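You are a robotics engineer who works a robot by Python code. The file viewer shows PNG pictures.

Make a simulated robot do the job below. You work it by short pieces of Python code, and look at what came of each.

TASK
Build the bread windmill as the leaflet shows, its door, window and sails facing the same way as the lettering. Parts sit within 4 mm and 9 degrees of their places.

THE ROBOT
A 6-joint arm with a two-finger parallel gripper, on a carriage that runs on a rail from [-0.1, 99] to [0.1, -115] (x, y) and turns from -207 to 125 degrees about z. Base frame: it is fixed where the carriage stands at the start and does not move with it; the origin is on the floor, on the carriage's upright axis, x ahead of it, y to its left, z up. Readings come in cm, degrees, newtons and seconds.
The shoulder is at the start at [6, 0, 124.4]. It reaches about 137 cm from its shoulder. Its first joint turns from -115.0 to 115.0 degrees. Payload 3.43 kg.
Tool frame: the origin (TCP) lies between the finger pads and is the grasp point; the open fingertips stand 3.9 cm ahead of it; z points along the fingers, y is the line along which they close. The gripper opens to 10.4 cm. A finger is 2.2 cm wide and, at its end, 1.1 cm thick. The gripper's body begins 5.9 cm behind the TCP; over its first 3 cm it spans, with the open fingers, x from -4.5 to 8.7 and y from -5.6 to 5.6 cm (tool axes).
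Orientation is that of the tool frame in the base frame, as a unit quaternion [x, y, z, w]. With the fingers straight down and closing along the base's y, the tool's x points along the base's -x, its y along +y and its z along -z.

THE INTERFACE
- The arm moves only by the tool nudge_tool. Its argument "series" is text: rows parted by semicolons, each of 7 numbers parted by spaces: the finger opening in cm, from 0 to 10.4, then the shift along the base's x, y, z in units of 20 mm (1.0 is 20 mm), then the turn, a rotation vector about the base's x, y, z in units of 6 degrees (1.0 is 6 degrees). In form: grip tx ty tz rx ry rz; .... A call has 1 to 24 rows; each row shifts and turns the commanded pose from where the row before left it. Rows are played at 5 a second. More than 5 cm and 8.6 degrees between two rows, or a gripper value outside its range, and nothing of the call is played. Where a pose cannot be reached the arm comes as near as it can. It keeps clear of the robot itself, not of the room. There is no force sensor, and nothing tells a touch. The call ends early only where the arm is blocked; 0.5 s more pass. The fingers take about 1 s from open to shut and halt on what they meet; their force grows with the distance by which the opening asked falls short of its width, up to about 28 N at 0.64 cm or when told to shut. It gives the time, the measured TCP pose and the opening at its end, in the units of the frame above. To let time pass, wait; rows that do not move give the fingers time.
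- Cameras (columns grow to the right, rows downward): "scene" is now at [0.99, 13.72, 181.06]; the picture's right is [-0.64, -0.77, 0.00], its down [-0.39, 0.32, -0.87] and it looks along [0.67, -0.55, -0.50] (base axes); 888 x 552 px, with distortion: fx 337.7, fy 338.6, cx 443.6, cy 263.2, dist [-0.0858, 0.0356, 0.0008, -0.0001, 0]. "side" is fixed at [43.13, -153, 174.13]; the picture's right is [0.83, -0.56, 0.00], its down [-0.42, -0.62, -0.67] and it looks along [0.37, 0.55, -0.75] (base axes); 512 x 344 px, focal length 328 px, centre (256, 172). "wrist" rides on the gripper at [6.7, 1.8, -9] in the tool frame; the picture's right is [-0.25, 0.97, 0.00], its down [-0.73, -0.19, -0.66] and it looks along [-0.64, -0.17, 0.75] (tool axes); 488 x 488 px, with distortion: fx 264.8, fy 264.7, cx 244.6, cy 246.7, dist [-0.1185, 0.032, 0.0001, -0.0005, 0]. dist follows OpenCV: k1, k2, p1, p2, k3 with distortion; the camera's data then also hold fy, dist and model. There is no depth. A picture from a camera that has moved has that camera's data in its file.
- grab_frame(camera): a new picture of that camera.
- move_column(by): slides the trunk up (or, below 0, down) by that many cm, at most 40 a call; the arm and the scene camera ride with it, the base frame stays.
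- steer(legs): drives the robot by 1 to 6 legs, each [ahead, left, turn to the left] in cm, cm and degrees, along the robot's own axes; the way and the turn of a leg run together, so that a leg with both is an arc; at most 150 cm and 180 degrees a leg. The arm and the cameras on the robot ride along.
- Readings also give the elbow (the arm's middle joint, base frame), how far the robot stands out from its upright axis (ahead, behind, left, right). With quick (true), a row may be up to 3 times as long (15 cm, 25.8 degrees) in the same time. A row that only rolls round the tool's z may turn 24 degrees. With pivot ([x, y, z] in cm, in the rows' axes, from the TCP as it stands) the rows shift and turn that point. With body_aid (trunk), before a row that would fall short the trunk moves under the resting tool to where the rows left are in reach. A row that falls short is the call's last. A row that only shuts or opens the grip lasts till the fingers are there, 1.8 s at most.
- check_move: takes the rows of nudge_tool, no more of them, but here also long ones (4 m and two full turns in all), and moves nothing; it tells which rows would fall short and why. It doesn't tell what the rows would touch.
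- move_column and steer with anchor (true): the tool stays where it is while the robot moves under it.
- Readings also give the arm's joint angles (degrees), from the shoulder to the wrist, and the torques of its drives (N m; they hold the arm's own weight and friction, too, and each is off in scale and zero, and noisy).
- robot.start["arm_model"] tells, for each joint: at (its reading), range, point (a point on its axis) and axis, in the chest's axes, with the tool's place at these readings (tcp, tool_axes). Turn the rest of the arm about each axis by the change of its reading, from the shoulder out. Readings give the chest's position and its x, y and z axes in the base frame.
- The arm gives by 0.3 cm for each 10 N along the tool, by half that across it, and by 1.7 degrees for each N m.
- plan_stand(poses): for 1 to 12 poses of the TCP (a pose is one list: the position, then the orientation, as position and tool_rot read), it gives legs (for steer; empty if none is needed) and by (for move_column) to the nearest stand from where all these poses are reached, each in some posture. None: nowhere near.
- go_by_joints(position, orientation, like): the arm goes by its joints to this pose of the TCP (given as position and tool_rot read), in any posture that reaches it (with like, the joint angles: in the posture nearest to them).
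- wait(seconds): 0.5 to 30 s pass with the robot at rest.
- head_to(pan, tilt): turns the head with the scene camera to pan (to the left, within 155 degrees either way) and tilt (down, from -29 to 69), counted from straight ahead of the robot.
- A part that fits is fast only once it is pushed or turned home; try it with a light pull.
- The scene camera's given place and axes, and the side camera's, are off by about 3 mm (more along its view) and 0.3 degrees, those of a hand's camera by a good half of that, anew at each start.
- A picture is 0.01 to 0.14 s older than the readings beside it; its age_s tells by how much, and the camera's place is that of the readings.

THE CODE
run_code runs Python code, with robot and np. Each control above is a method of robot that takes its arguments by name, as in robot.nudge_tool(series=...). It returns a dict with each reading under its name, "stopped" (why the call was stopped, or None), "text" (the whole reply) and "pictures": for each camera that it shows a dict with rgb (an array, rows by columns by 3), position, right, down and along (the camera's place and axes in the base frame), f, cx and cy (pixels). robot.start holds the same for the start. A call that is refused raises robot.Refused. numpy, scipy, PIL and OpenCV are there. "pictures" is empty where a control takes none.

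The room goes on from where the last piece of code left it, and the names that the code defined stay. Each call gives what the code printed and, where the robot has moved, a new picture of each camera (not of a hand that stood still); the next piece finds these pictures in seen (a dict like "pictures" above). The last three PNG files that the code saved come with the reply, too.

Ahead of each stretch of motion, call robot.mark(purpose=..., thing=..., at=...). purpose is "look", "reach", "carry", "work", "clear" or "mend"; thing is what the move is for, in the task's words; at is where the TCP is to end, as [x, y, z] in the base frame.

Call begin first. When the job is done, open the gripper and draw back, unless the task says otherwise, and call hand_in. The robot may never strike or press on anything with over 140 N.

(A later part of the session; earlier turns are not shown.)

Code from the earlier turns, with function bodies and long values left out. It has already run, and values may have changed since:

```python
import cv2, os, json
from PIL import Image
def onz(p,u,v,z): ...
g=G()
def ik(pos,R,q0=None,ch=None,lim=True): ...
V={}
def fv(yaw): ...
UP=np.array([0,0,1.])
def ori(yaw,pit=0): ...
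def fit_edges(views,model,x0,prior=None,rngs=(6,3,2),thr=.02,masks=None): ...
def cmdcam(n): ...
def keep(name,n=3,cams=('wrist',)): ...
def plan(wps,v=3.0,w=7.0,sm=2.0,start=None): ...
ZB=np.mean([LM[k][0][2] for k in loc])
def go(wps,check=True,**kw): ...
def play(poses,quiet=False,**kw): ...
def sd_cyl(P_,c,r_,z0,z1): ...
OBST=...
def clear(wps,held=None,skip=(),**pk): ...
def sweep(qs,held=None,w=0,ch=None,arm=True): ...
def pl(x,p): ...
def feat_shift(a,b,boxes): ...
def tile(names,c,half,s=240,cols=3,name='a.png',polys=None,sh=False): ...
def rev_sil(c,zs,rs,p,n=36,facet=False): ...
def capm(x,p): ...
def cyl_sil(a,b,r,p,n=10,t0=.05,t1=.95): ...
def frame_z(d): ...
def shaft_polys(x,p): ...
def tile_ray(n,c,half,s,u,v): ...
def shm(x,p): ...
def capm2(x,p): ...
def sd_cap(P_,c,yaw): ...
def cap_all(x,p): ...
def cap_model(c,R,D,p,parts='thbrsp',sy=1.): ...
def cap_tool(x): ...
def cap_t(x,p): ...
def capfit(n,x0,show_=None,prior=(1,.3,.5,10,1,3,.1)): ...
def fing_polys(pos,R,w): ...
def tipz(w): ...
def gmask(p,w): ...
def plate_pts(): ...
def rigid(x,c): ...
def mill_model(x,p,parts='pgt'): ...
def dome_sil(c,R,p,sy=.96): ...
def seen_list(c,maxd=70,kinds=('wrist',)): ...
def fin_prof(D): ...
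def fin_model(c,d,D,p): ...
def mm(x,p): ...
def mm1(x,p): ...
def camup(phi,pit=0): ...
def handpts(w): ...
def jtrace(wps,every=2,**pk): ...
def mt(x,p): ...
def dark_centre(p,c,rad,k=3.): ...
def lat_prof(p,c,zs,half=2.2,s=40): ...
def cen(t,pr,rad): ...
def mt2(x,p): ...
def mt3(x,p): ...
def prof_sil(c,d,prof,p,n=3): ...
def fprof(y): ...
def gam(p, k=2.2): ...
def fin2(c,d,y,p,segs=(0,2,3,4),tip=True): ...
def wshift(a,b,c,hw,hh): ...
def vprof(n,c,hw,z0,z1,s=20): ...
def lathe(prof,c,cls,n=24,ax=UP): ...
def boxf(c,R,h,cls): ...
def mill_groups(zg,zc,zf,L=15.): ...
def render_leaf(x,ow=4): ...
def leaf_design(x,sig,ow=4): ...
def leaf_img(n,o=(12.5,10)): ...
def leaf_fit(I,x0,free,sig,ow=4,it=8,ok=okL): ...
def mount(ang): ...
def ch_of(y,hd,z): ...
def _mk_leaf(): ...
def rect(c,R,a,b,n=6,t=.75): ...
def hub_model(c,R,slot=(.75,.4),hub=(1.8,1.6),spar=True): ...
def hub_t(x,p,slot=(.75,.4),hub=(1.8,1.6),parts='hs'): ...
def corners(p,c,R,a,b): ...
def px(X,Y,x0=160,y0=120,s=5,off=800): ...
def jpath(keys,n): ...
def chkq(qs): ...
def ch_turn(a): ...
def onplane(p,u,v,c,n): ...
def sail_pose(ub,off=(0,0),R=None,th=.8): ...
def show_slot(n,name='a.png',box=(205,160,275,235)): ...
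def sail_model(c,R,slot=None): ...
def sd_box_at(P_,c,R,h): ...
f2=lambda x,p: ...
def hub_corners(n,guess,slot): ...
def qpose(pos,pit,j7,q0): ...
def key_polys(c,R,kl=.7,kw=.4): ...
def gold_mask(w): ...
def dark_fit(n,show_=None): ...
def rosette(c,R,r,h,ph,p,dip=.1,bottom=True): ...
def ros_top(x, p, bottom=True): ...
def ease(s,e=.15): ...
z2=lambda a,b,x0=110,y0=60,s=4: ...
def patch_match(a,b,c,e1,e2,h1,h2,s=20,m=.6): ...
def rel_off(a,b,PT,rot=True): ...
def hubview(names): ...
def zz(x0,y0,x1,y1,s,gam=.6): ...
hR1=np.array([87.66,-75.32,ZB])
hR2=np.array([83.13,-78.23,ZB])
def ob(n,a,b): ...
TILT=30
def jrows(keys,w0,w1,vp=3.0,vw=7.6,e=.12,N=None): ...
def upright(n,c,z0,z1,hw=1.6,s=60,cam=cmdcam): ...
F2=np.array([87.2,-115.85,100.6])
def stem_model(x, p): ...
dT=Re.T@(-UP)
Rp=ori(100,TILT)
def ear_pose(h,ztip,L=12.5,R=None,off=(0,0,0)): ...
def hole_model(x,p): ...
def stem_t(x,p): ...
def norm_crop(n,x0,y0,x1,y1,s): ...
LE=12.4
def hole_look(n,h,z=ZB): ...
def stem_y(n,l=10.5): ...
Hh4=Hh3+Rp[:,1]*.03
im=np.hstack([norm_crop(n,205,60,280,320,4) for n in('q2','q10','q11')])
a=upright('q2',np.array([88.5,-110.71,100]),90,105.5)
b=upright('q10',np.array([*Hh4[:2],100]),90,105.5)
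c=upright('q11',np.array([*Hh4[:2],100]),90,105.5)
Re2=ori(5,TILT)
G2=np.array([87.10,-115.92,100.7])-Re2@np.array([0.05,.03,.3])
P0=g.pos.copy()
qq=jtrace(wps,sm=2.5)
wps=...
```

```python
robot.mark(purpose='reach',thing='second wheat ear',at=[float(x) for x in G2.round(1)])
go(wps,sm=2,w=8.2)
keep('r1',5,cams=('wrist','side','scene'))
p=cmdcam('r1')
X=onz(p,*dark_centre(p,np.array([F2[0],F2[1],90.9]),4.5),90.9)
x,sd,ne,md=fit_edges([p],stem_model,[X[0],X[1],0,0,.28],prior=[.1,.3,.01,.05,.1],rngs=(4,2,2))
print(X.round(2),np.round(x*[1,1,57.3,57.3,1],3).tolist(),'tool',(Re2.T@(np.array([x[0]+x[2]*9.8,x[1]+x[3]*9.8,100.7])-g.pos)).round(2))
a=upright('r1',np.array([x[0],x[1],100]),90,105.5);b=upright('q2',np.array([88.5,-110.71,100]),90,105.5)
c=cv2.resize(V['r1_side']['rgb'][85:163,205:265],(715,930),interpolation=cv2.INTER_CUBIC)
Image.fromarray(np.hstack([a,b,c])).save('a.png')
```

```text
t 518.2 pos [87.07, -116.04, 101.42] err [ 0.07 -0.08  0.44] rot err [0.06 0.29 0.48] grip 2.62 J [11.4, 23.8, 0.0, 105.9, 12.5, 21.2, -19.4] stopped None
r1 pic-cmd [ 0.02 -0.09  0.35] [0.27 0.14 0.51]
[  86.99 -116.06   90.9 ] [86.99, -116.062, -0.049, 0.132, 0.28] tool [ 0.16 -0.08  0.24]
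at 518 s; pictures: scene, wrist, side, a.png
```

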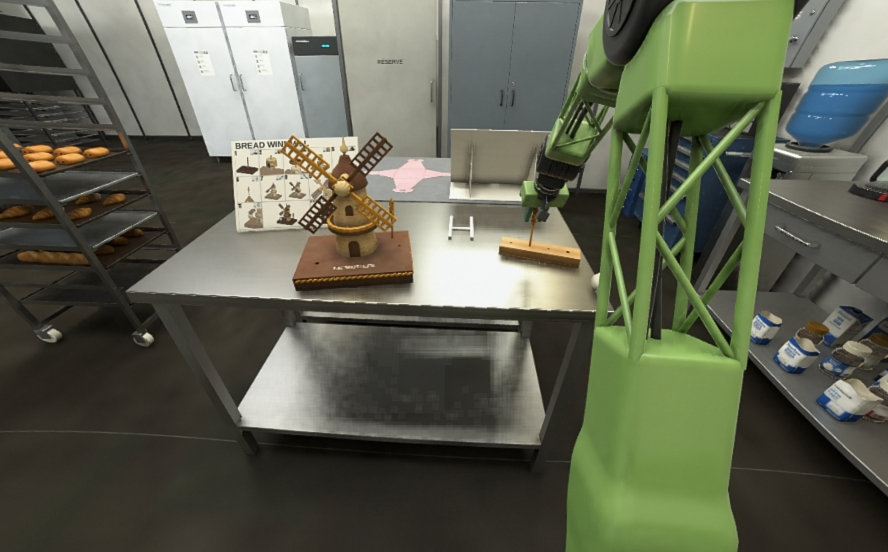

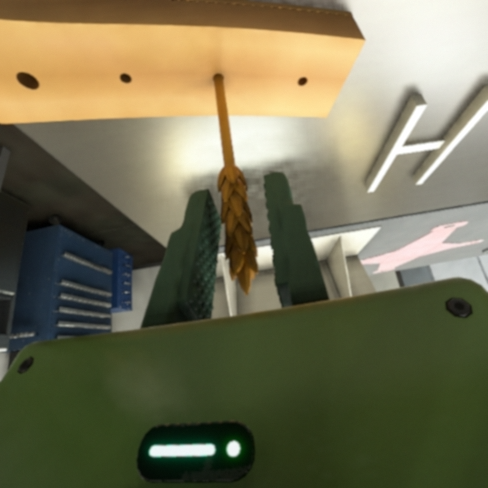

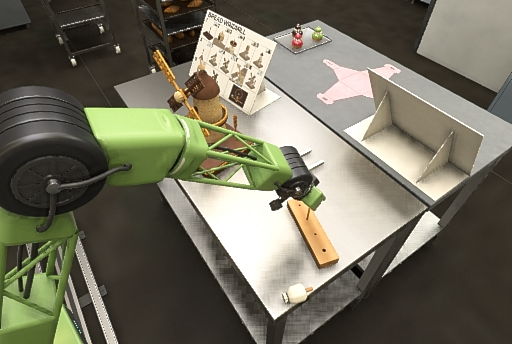

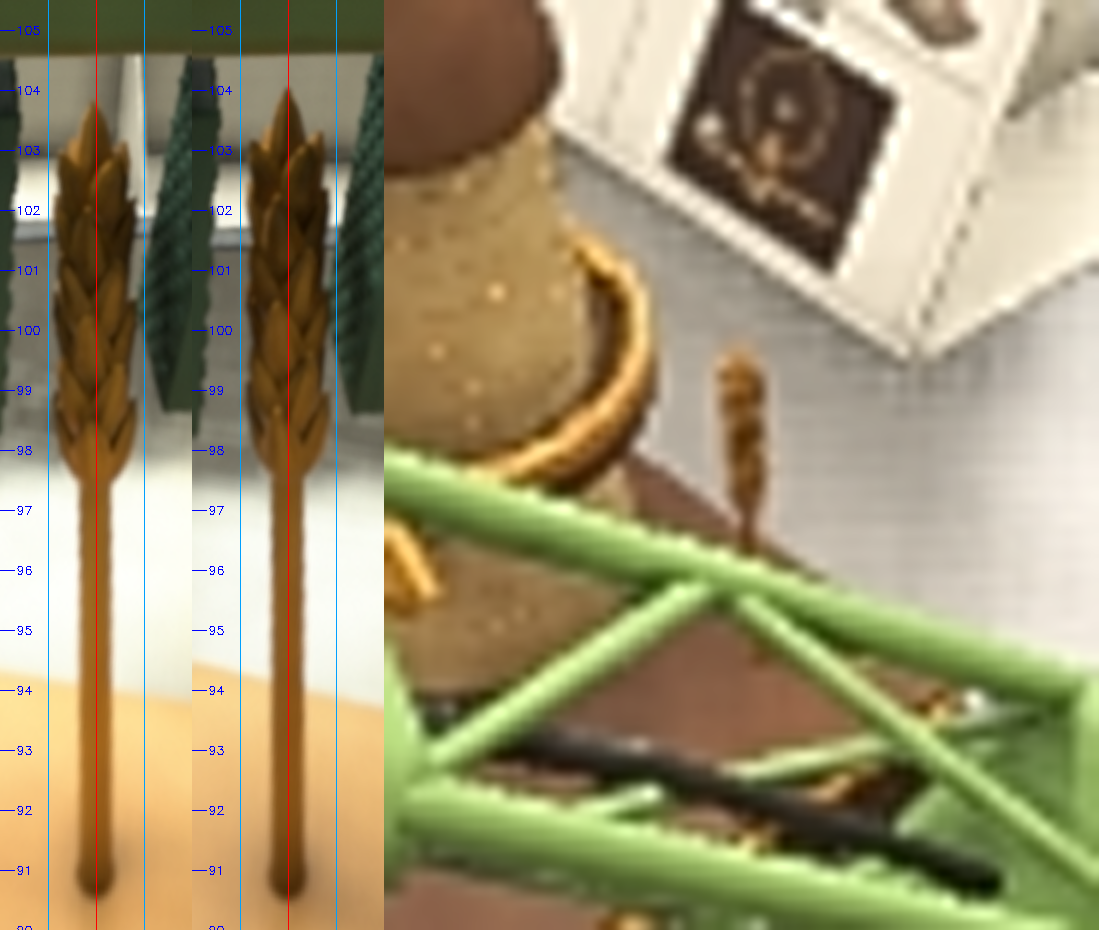

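```python
G2b=G2-Re2[:,1]*.11
play([(G2b,Re2,2.2),(G2b,Re2,2.2),(G2b,Re2,1.56),(G2b,Re2,1.56)])
keep('r2',5,cams=('wrist',))
p=cmdcam('r2');print(g.last['grip_width'])
X=onz(p,*dark_centre(p,np.array([F2[0],F2[1],90.9]),4.5),90.9)
x,sd,ne,md=fit_edges([p],stem_model,[X[0],X[1],0,0,.28],prior=[.1,.3,.01,.05,.1],rngs=(4,2,2))
print(X.round(2),np.round(x*[1,1,57.3,57.3,1],3).tolist(),'tool',(Re2.T@(np.array([x[0]+x[2]*9.8,x[1]+x[3]*9.8,100.7])-g.pos)).round(2))
im=np.hstack([norm_crop(n,205,60,280,320,4) for n in('q4','r1','r2')])
for y in range(0,im.shape[0],40): im[y,::3]=(0,0,255)
Image.fromarray(im).save('b.png')
```

```text
t 519.2 pos [87.11, -115.99, 101.53] err [0.1  0.08 0.55] rot err [0.07 0.18 0.48] grip 1.78 J [11.5, 23.8, 0.0, 105.9, 12.6, 21.2, -19.6] stopped None
r2 pic-cmd [ 0.05 -0.12  0.4 ] [0.3  0.08 0.49]
1.78
[  87.   -116.04   90.9 ] [87.004, -116.002, -0.002, 0.126, 0.27] tool [0.14 0.09 0.25]
at 519 s; pictures: scene, wrist, side, b.png
```

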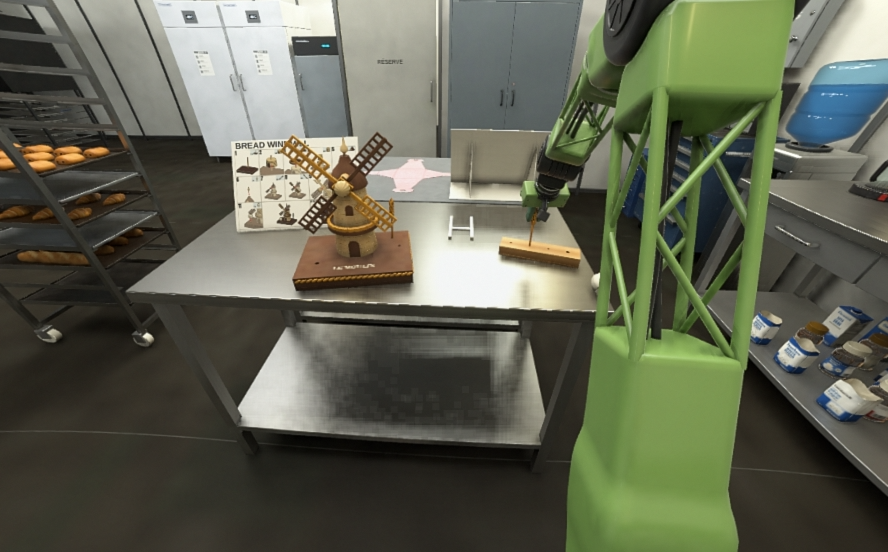

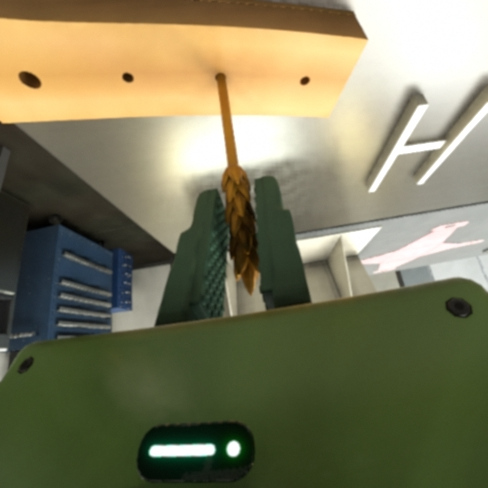

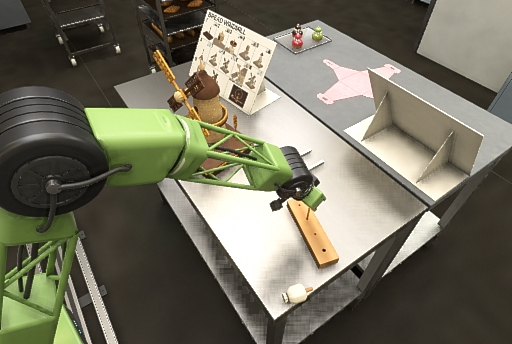

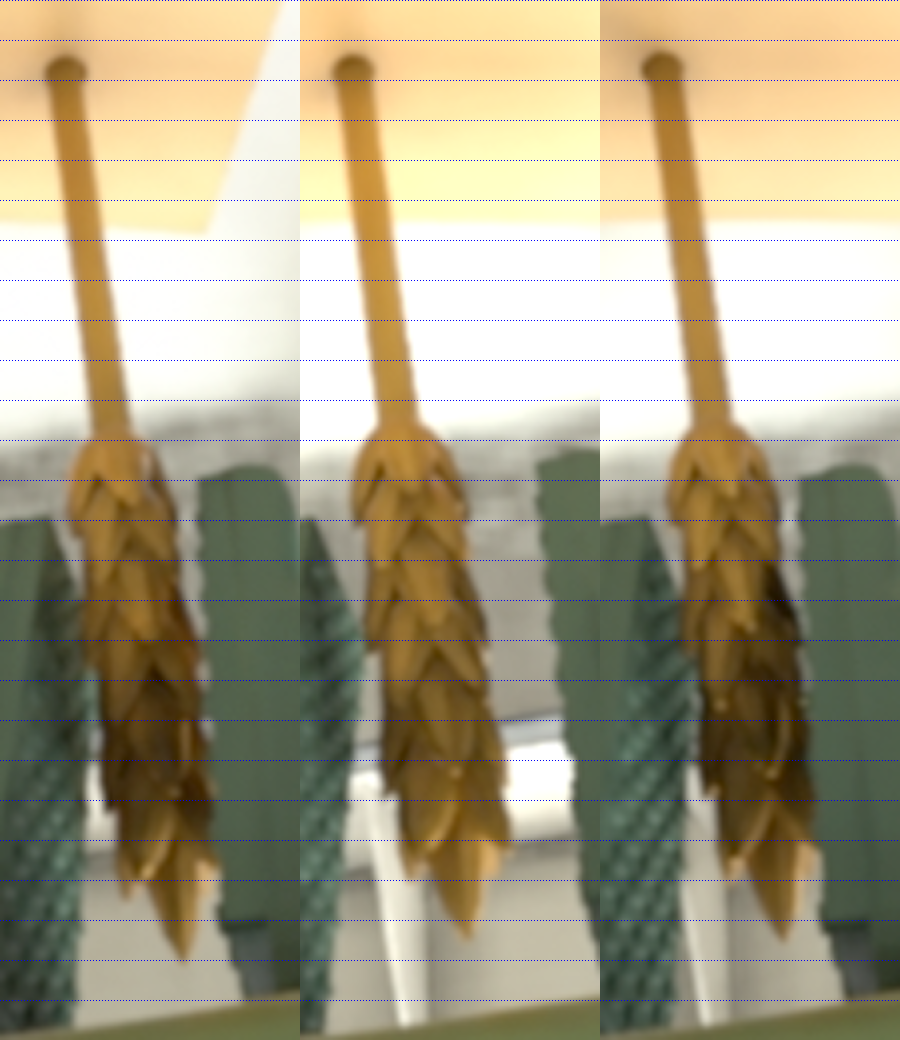

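```python
X=onz(p,*dark_centre(p,np.array([F2[0],F2[1],90.9]),4.5),90.6)
EARG=Re2.T@(np.array([X[0],X[1]+.03,100.4])-g.pos);print(X,EARG)
HELD=np.array([EARG+dT*t for t in np.linspace(-3.6,12.4,10)])
pq=cmdcam('q10');H2=onz(pq,*dark_centre(pq,hR2,9,k=5),ZB);print(H2, H2-hR2, Hh4-hR1)
H2=hR2+(Hh4-hR1)
Hv=ear_pose(H2,ZB+.6,LE);print(Hv)
OBST.pop('ear2',None)
wps=[(g.pos+UP*5.2,Re2,None,1.3),(np.array([86.5,-111,107.0]),ori(15,TILT),None,3),(np.array([84.3,-87.5,107.0]),ori(90,TILT),None,3.3),(Hv+np.array([.4,-2.5,.6]),Rp,None,2.5),(Hv,Rp,None,1.2)]
clear(wps,held=HELD,sm=2.5,w=7.8)
qq=jtrace(wps,sm=2.5,w=7.8,every=4)
_=sweep(qq,HELD,1.8)
```

```text
[  87.22 -116.07   90.6 ] [0.1  0.01 0.62]
[ 83.06 -78.27  91.9 ] [-0.07 -0.04  0.  ] [-0.19 -0.    0.  ]
[ 83.   -78.45 105.49]
23 rows; clearance {'table': (0.1, 0.0), 'base': (0.6, 5.4), 't2': (5.0, 5.5), 'holder': (-1.41, 0.6), 'gallery': (4.15, 5.5), 'dsail': (5.65, 5.6), 'gsail': (5.07, 5.2), 'ear1': (2.12, 5.6)}
0 [  87.  -116.1  101.3] [ 11.  24. 106.  12.  21. -18.] 
4 [  86.9 -115.5  105.6] [ 11.  22. 103.  11.  26. -18.] 
8 [  86.1 -106.3  107. ] [  7.  22. 102.  27.  33. -48.] 
12 [ 85.2 -96.7 107. ] [  3.  24.  97.  35.  46. -77.] 
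16 [ 84.2 -87.1 106.9] [ -3.  28.  90.  34.  60. -96.] 
20 [ 83.1 -79.4 105.7] [  -8.   31.   87.   34.   63. -100.] 
22 [ 83.  -78.4 105.5] [ -9.  31.  87.  34.  63. -99.] 
{'table': (0.4, 0), 'base': (0.6, 22), 'post': (9.5, 22), 't1': (6.4, 22), 't2': (5.0, 22), 'holder': (-1.1, 1), 'cap': (6.2, 22), 'gallery': (4.1, 22), 'finial': (11.4, 22), 'dsail': (4.8, 22), 'gsail': (4.9, 22), 'button': (11.7, 22), 'ear1': (2.0, 22)}
at 519 s; pictures: none, as the robot has not moved
```

```python
H2=np.array([83.0,-78.26,ZB]);Hv=ear_pose(H2,ZB+.7,LE)
wps[-2]=(Hv+np.array([.4,-2.5,.7]),Rp,None,2.5);wps[-1]=(Hv,Rp,None,1.2)
robot.mark(purpose='carry',thing='second wheat ear',at=[float(x) for x in (Hv-UP*3.7).round(1)])
go(wps,sm=2.5,w=7.8)
keep('r3',5,cams=('wrist','side','scene'))
Image.fromarray(hole_look('r3',H2)).save('a.png')
stem_y('r3',11.3)
print(feat_shift('r2','r3',[(226,174,245,198),(228,195,248,235)]))
```

```text
t 524.2 pos [83.11, -78.32, 105.97] err [0.06 0.15 0.38] rot err [-0.04 -0.19  0.11] grip 1.78 J [-8.9, 30.7, 0.0, 86.6, 33.7, 63.2, -98.9] stopped None
r3 pic-cmd [0.03 0.04 0.33] [-0.21  0.04  0.05]
r3 [0.0655, -0.0089, 0.277] tip y -0.042
[array([-0.63,  0.31]), array([-0.11, -0.4 ])]
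at 524 s; pictures: scene, wrist, side, a.png
```

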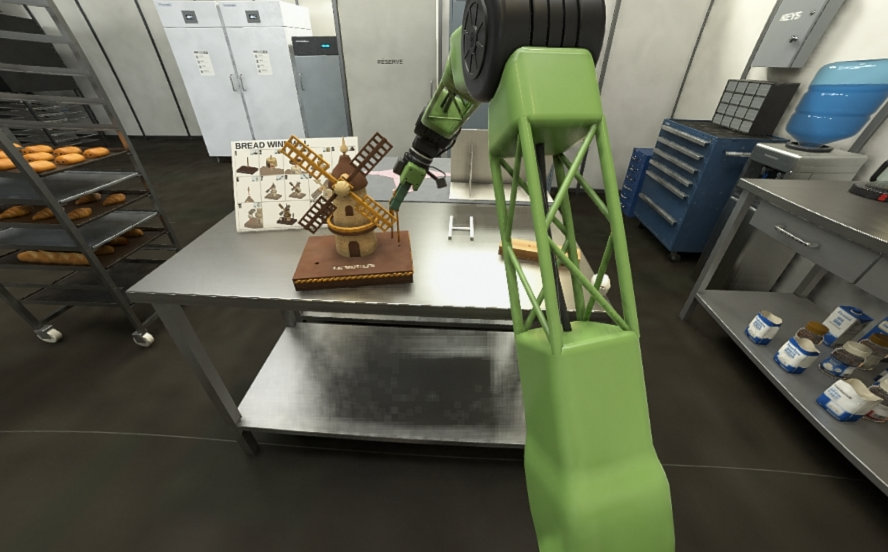

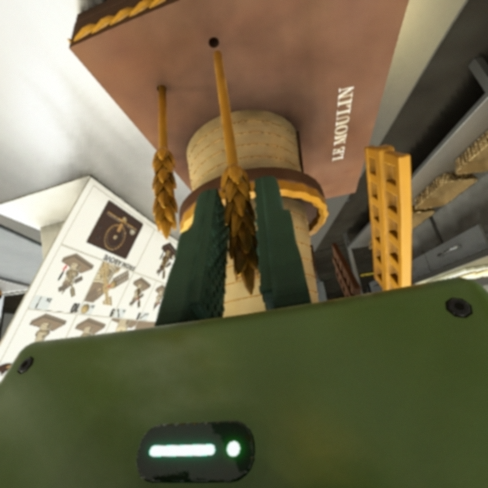

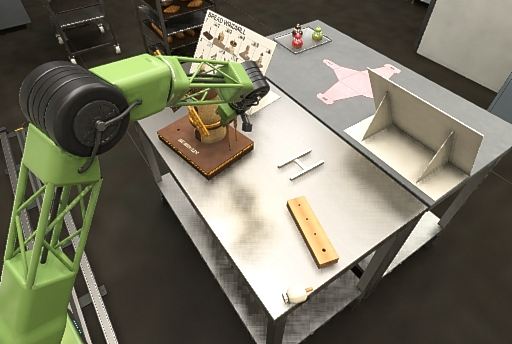

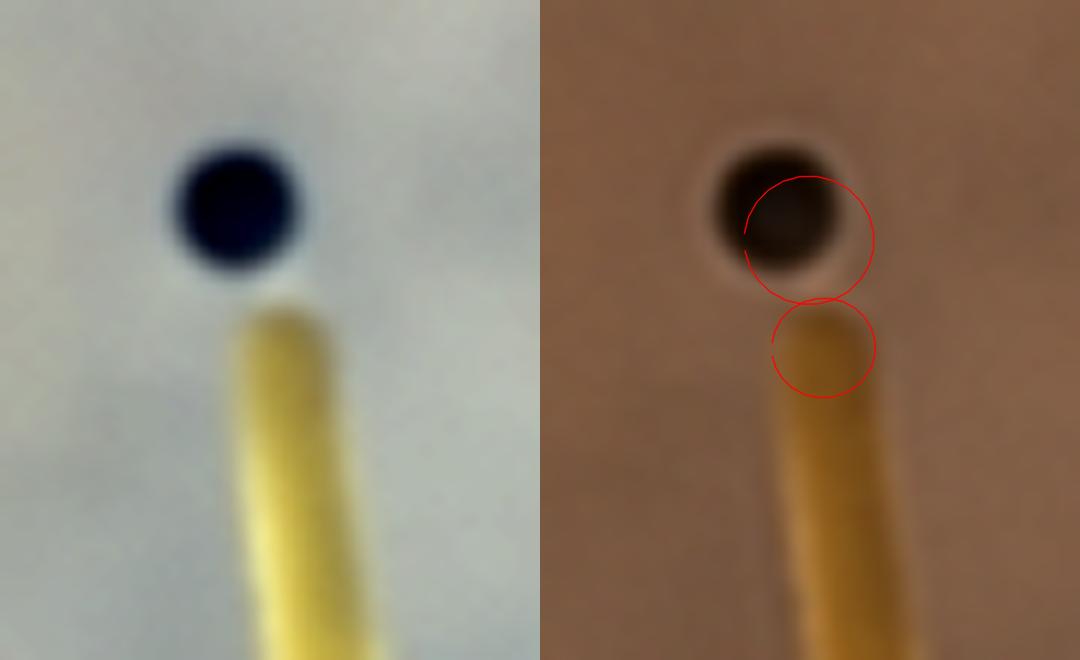

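```python
p=cmdcam('r3');Hn=onz(p,*dark_centre(p,H2,7,k=5),ZB-.2);print(Hn)
EARG=EARG+[0,-.02,0]
H2b=np.array([Hn[0],Hn[1],ZB])
go([(ear_pose(H2b,ZB+.1,LE),Rp,None,.25)],sm=1)
keep('r4',5)
Image.fromarray(hole_look('r4',H2b,ZB-.1)).save('a.png')
p=cmdcam('r4');print(onz(p,*dark_centre(p,H2b,7,k=5),ZB-.1))
```

```text
[ 83.15 -78.36  91.7 ]
t 525.1 pos [82.97, -78.51, 105.4] err [-0.21  0.06  0.41] rot err [-0.04 -0.19  0.11] grip 1.78 J [-8.8, 30.9, 0.0, 87.0, 33.9, 62.7, -99.4] stopped None
r4 pic-cmd [-0.12  0.17  0.39] [-0.06 -0.    0.08]
[ 83.23 -78.47  91.8 ]
at 525 s; pictures: scene, wrist, side, a.png
```

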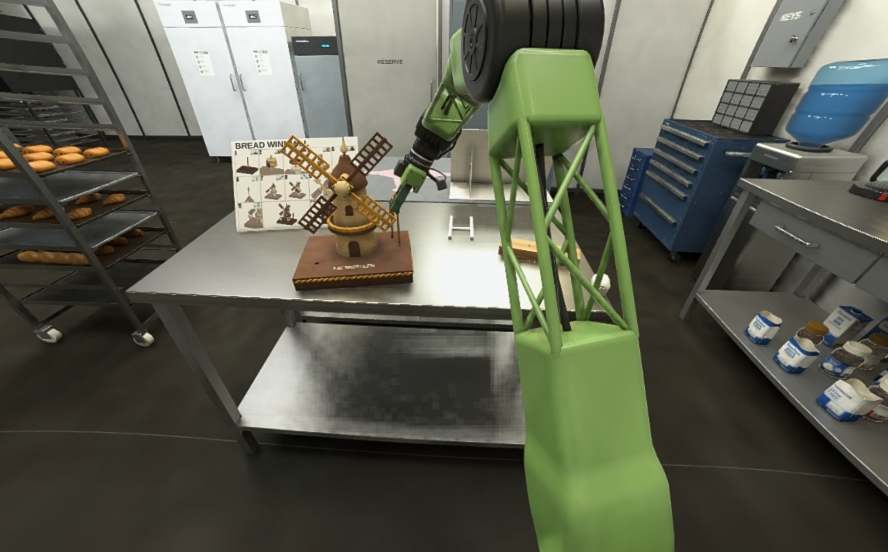

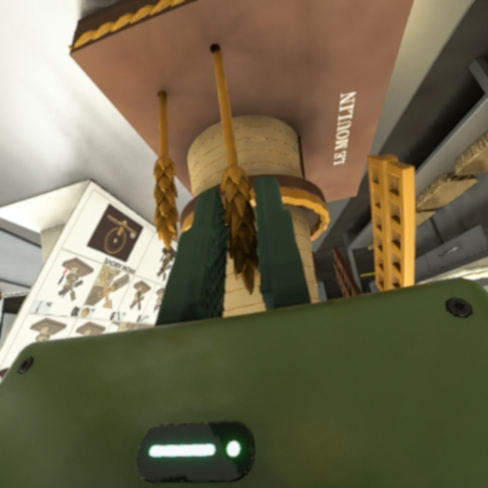

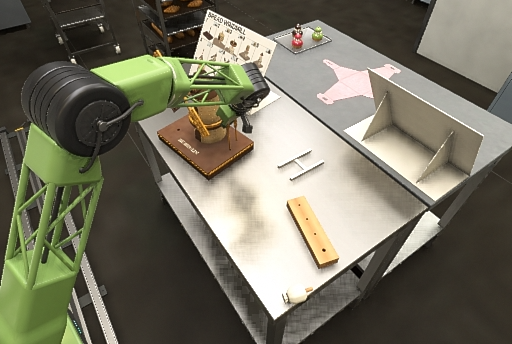

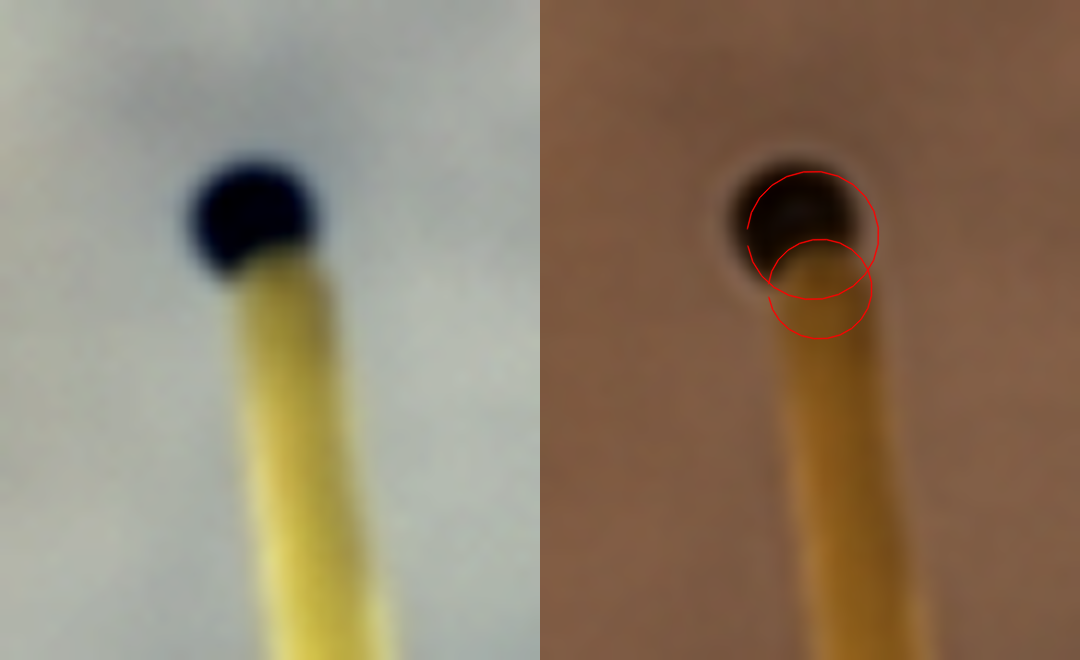

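```python
H2c=H2b-Rp[:,1]*.10
go([(ear_pose(H2c,ZB-.05,LE),Rp,None,.12),(ear_pose(H2c,ZB-.4,LE),Rp,None,.2)],sm=.5)
keep('r5',5)
Image.fromarray(hole_look('r5',H2c,ZB-.25)).save('a.png')
```

```text
t 526.1 pos [83.15, -78.49, 104.79] err [-0.13  0.07  0.3 ] rot err [-0.04 -0.19  0.11] grip 1.78 J [-8.7, 31.2, 0.0, 87.1, 34.0, 62.4, -99.6] stopped None
r5 pic-cmd [-0.15  0.04  0.3 ] [-0.06 -0.06  0.18]
at 526 s; pictures: scene, wrist, side, a.png
```

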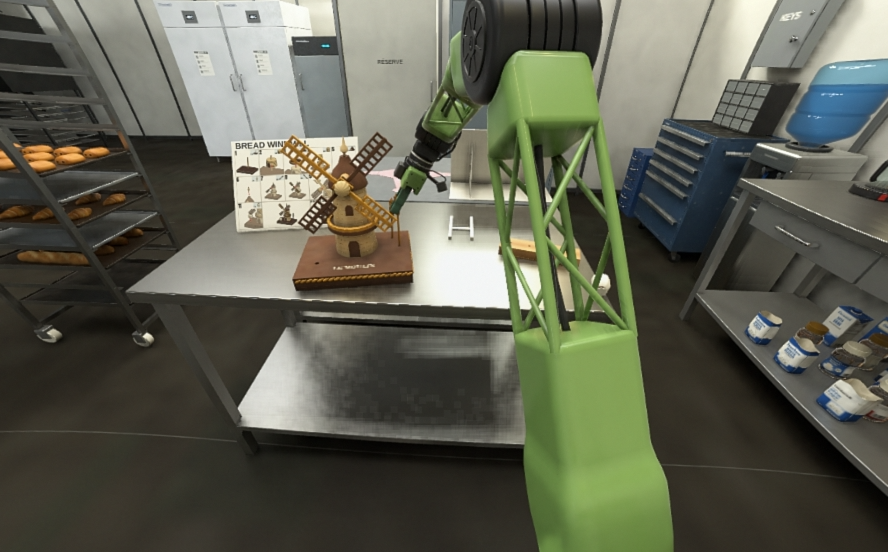

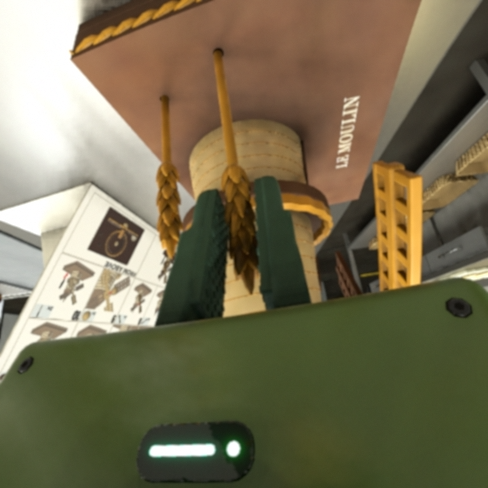

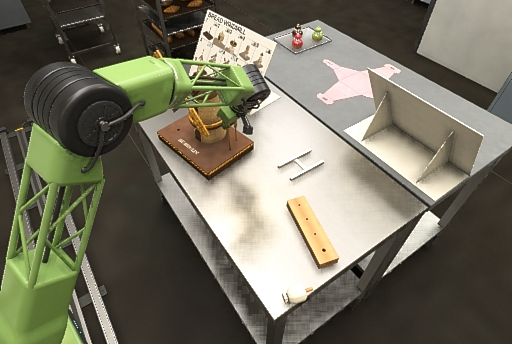

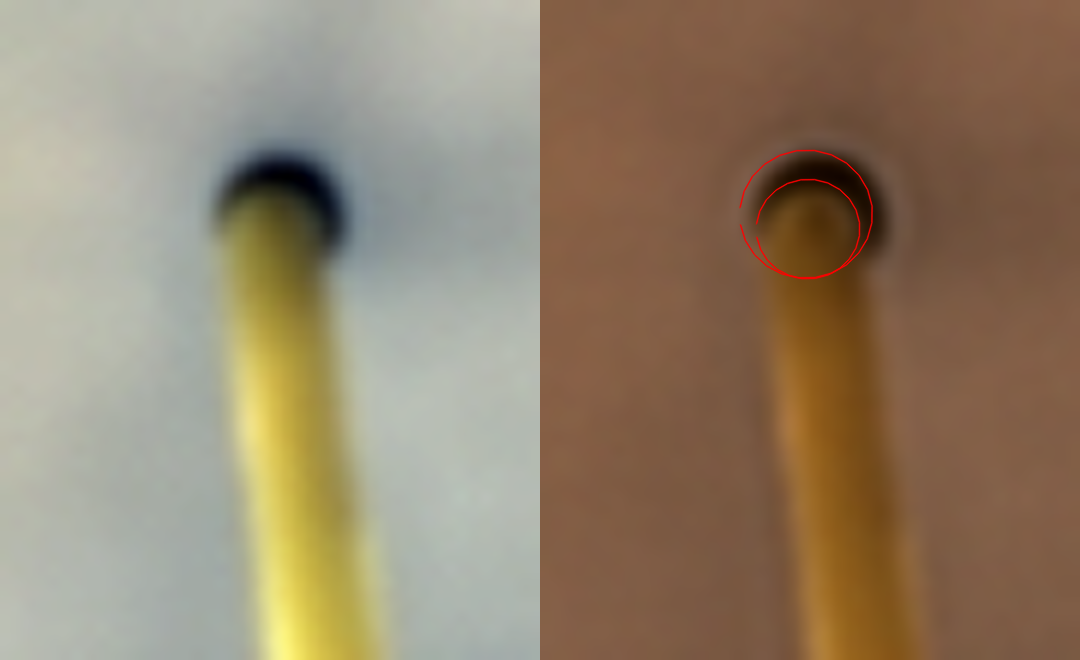

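```python
H2d=H2c+Rp[:,1]*.06
go([(ear_pose(H2d,ZB-.6,LE),Rp,None,.15),(ear_pose(H2d,ZB-1.3,LE),Rp,None,.3)],sm=.5)
keep('r6',5)
Image.fromarray(hole_look('r6',H2d,ZB-.25)).save('a.png')
print(feat_shift('r5','r6',[(226,174,245,198),(228,195,248,235),(236,250,254,280)]));stem_y('r6',10)
```

```text
t 527.4 pos [83.05, -78.66, 103.97] err [-0.17 -0.09  0.38] rot err [ 0.05 -0.09  0.06] grip 1.78 J [-8.7, 31.4, 0.0, 88.0, 34.4, 61.5, -100.4] stopped None
r6 pic-cmd [-0.11 -0.01  0.28] [-0.04  0.03  0.08]
[array([-0.01,  0.24]), array([-0.1 , -0.36]), array([0.09, 0.21])]
r6 [0.0451, -0.004, 0.2875] tip y -0.003
at 527 s; pictures: scene, wrist, side, a.png
```

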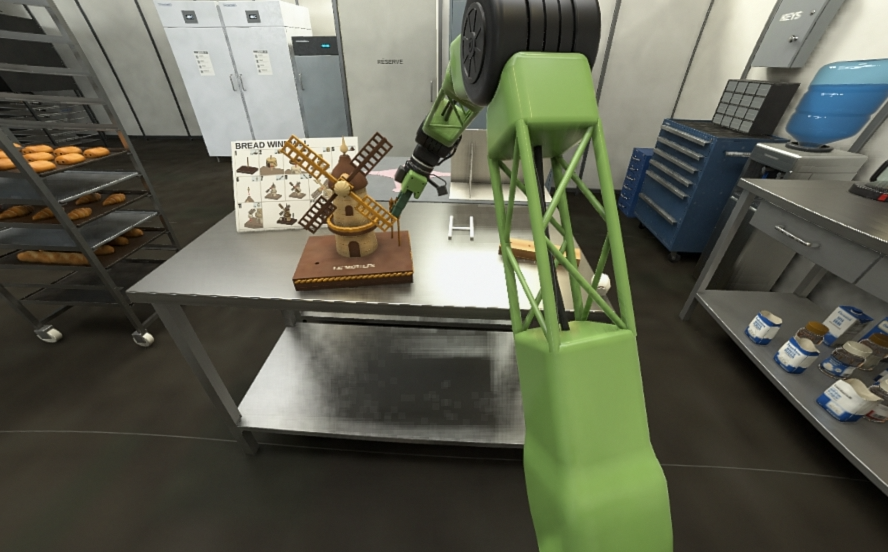

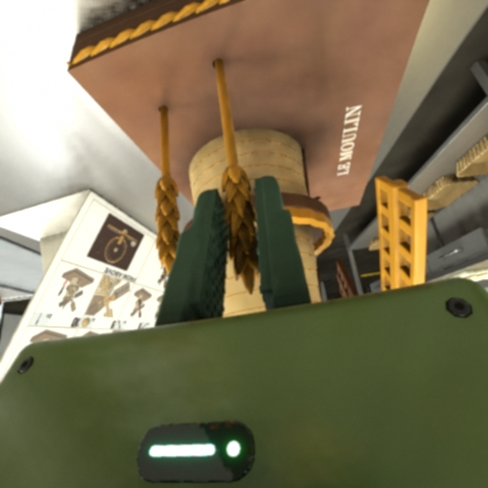

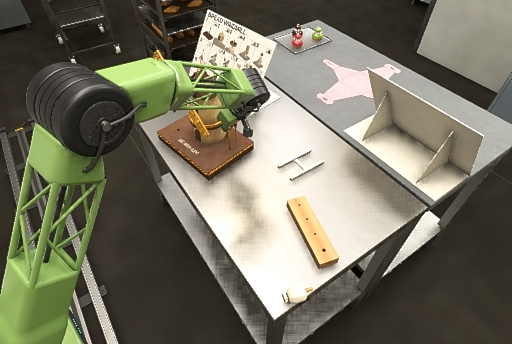

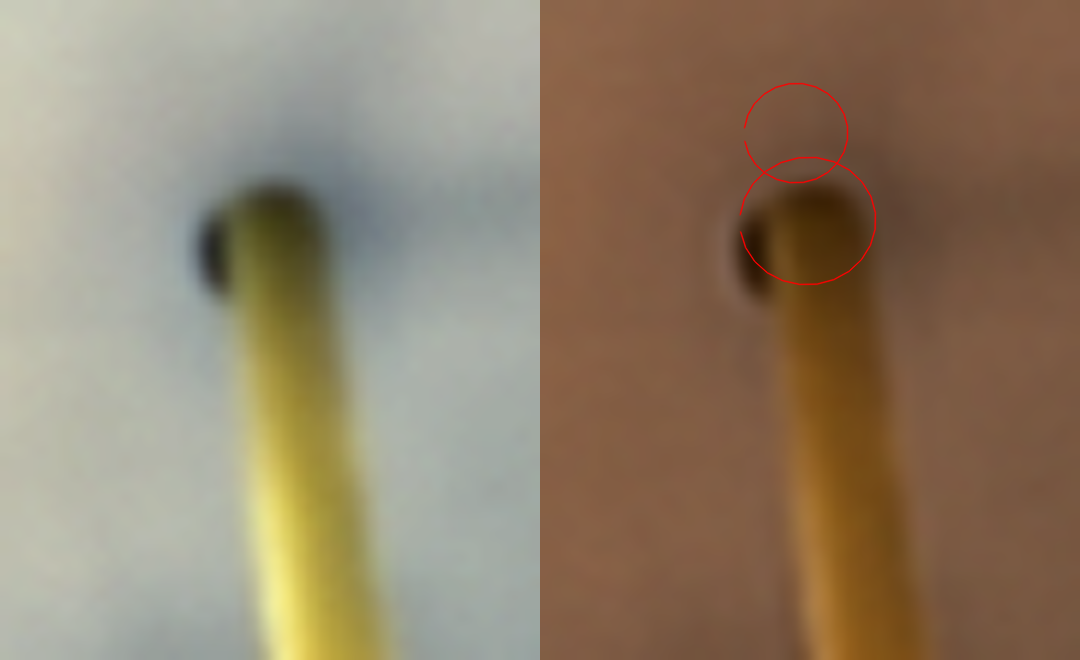

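```python
H2e=H2d-Rp[:,1]*.04+fv(100)*.08
go([(ear_pose(H2e,ZB-1.6,LE),Rp,None,.25),(ear_pose(H2e,ZB-3.2,LE),Rp,None,.4)],sm=1)
keep('r7',5)
Image.fromarray(hole_look('r7',H2e,ZB-.25)).save('a.png')
print(feat_shift('r6','r7',[(226,174,245,198),(228,195,248,235),(236,250,254,280)]));stem_y('r7',8.5)
im=np.hstack([norm_crop(n,205,60,280,320,4) for n in('r5','r7')])
for y in range(0,im.shape[0],40): im[y,::3]=(0,0,255)
Image.fromarray(im).save('b.png')
```

```text
t 529.0 pos [83.13, -78.4, 102.15] err [-0.12  0.08  0.46] rot err [-0.05  0.   -0.  ] grip 1.78 J [-8.8, 32.1, 0.0, 89.1, 34.9, 60.0, -101.5] stopped None
r7 pic-cmd [-0.07  0.01  0.36] [-0.1   0.12  0.14]
[array([-0.05,  0.02]), array([0.14, 0.05]), array([-0.29, -0.15])]
r7 [0.0647, -0.0049, 0.3007] tip y 0.006
at 529 s; pictures: scene, wrist, side, a.png, b.png
```

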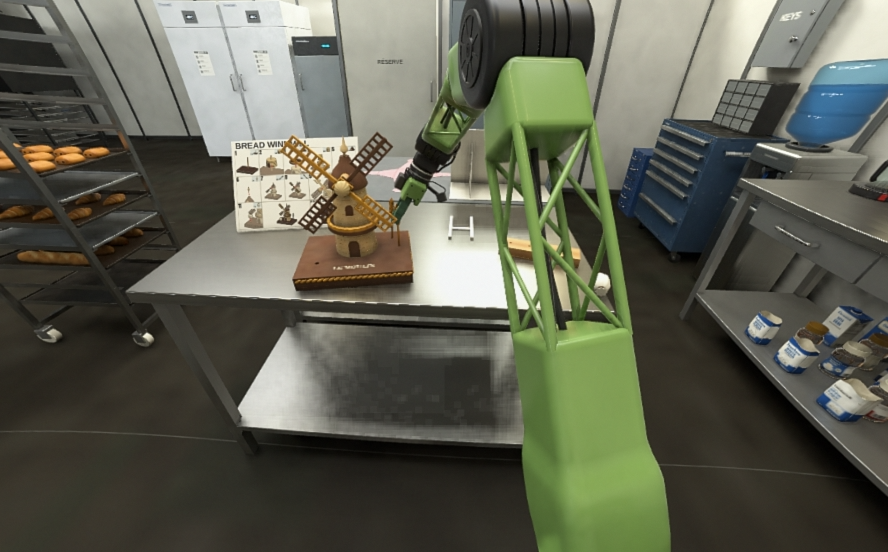

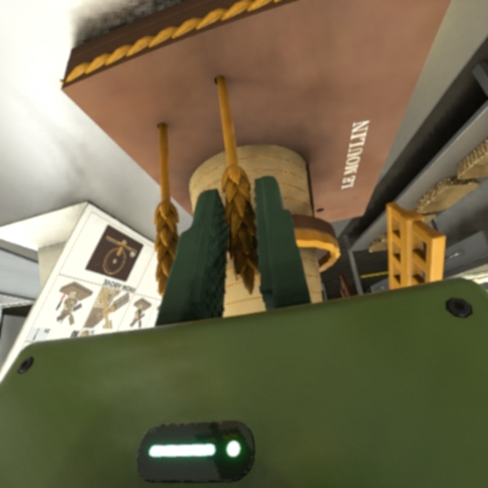

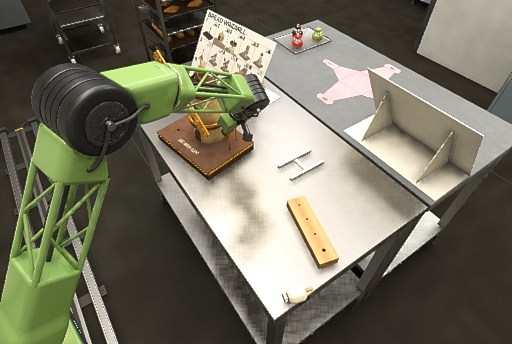

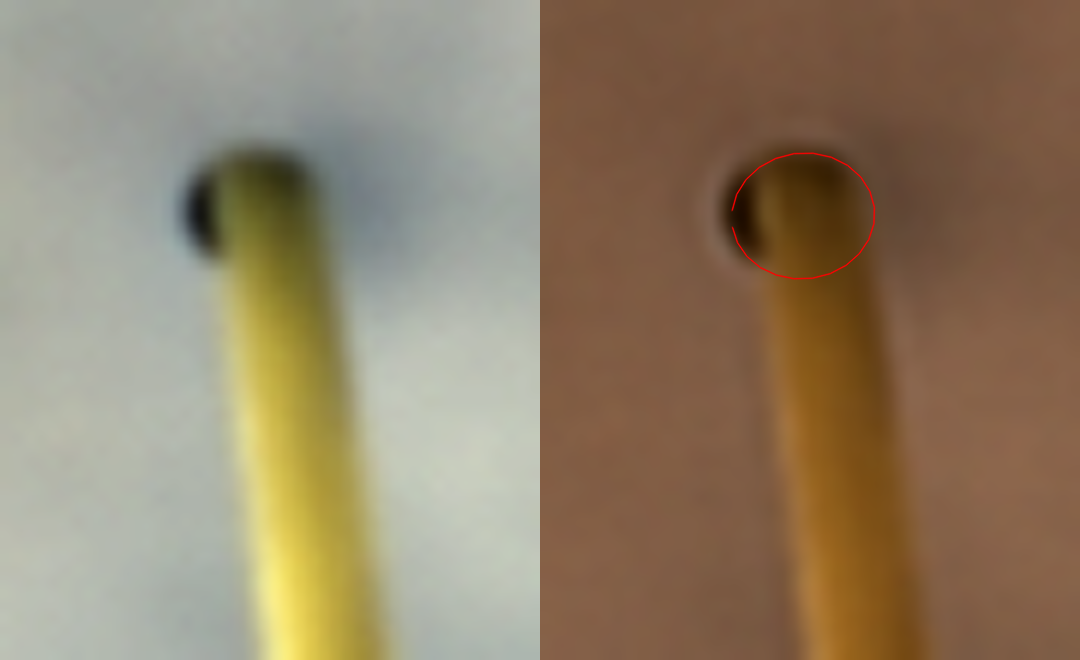

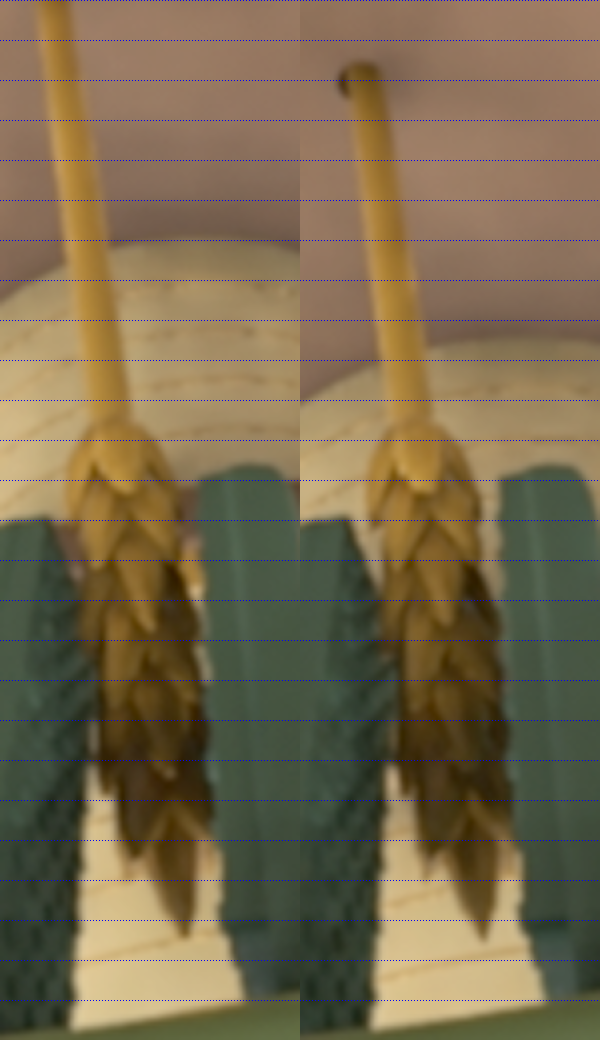

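```python
robot.mark(purpose='clear',thing='second wheat ear',at=[float(x) for x in (g.pos-Rp[:,2]*8).round(1)])
play([(g.pos.copy(),Rp,2.3),(g.pos.copy(),Rp,3.0),(g.pos.copy(),Rp,3.0)])
keep('r8',6,cams=('wrist','side','scene'))
im=np.hstack([norm_crop(n,150,60,290,320,4) for n in('r7','r8')])
for y in range(0,im.shape[0],40): im[y,::3]=(0,0,255)
Image.fromarray(im).save('b.png')
SK=np.array([71.3,-131.5,90.2])
L=seen_list(SK,140,kinds=('wrist','scene','side'));print(L[:40])
```

```text
t 529.9 pos [83.2, -78.47, 101.99] err [-0.05  0.01  0.3 ] rot err [-0.05  0.   -0.  ] grip 2.99 J [-8.8, 32.2, 0.0, 89.0, 34.9, 60.1, -101.5] stopped None
r8 pic-cmd [-0.07 -0.03  0.49] [-0.12  0.01  0.11]
[(51, 'w5', 43, -77), (91, 'g1_side', 67, 38), (91, 'g4_side', 67, 38), (91, 'g5_side', 67, 38), (91, 'g6_side', 67, 38), (91, 'g9_side', 67, 38), (91, 'h10_side', 67, 38), (91, 'h11_side', 67, 38), (91, 'h1_side', 67, 38), (91, 'h2_side', 67, 38), (91, 'h32_side', 67, 38), (91, 'h33_side', 67, 38), (91, 'h34_side', 67, 38), (91, 'h39_side', 67, 38), (91, 'h40_side', 67, 38), (91, 'h41_side', 67, 38), (91, 'h46_side', 67, 38), (91, 'h4_side', 67, 38), (91, 'h5_side', 67, 38), (91, 'h6_side', 67, 38), (91, 'h7_side', 67, 38), (91, 'h8_side', 67, 38), (91, 'h9_side', 67, 38), (91, 'i10_side', 67, 38), (91, 'i1_side', 67, 38), (91, 'i5_side', 67, 38), (91, 'i9_side', 67, 38), (91, 'j10_side', 67, 38), (91, 'j11_side', 67, 38), (91, 'j13_side', 67, 38), (91, 'j14_side', 67, 38), (91, 'j1_side', 67, 38), (91, 'j5_side', 67, 38), (91, 'j6_side', 67, 38), (91, 'k1_side', 67, 38), (91, 'k4_side', 67, 38), (91, 'k5_side', 67, 38), (91, 'k8_side', 67, 38), (91, 'm10_side', 67, 38), (91, 'm13_side', 67, 38)]
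at 530 s; pictures: scene, wrist, side, b.png
```

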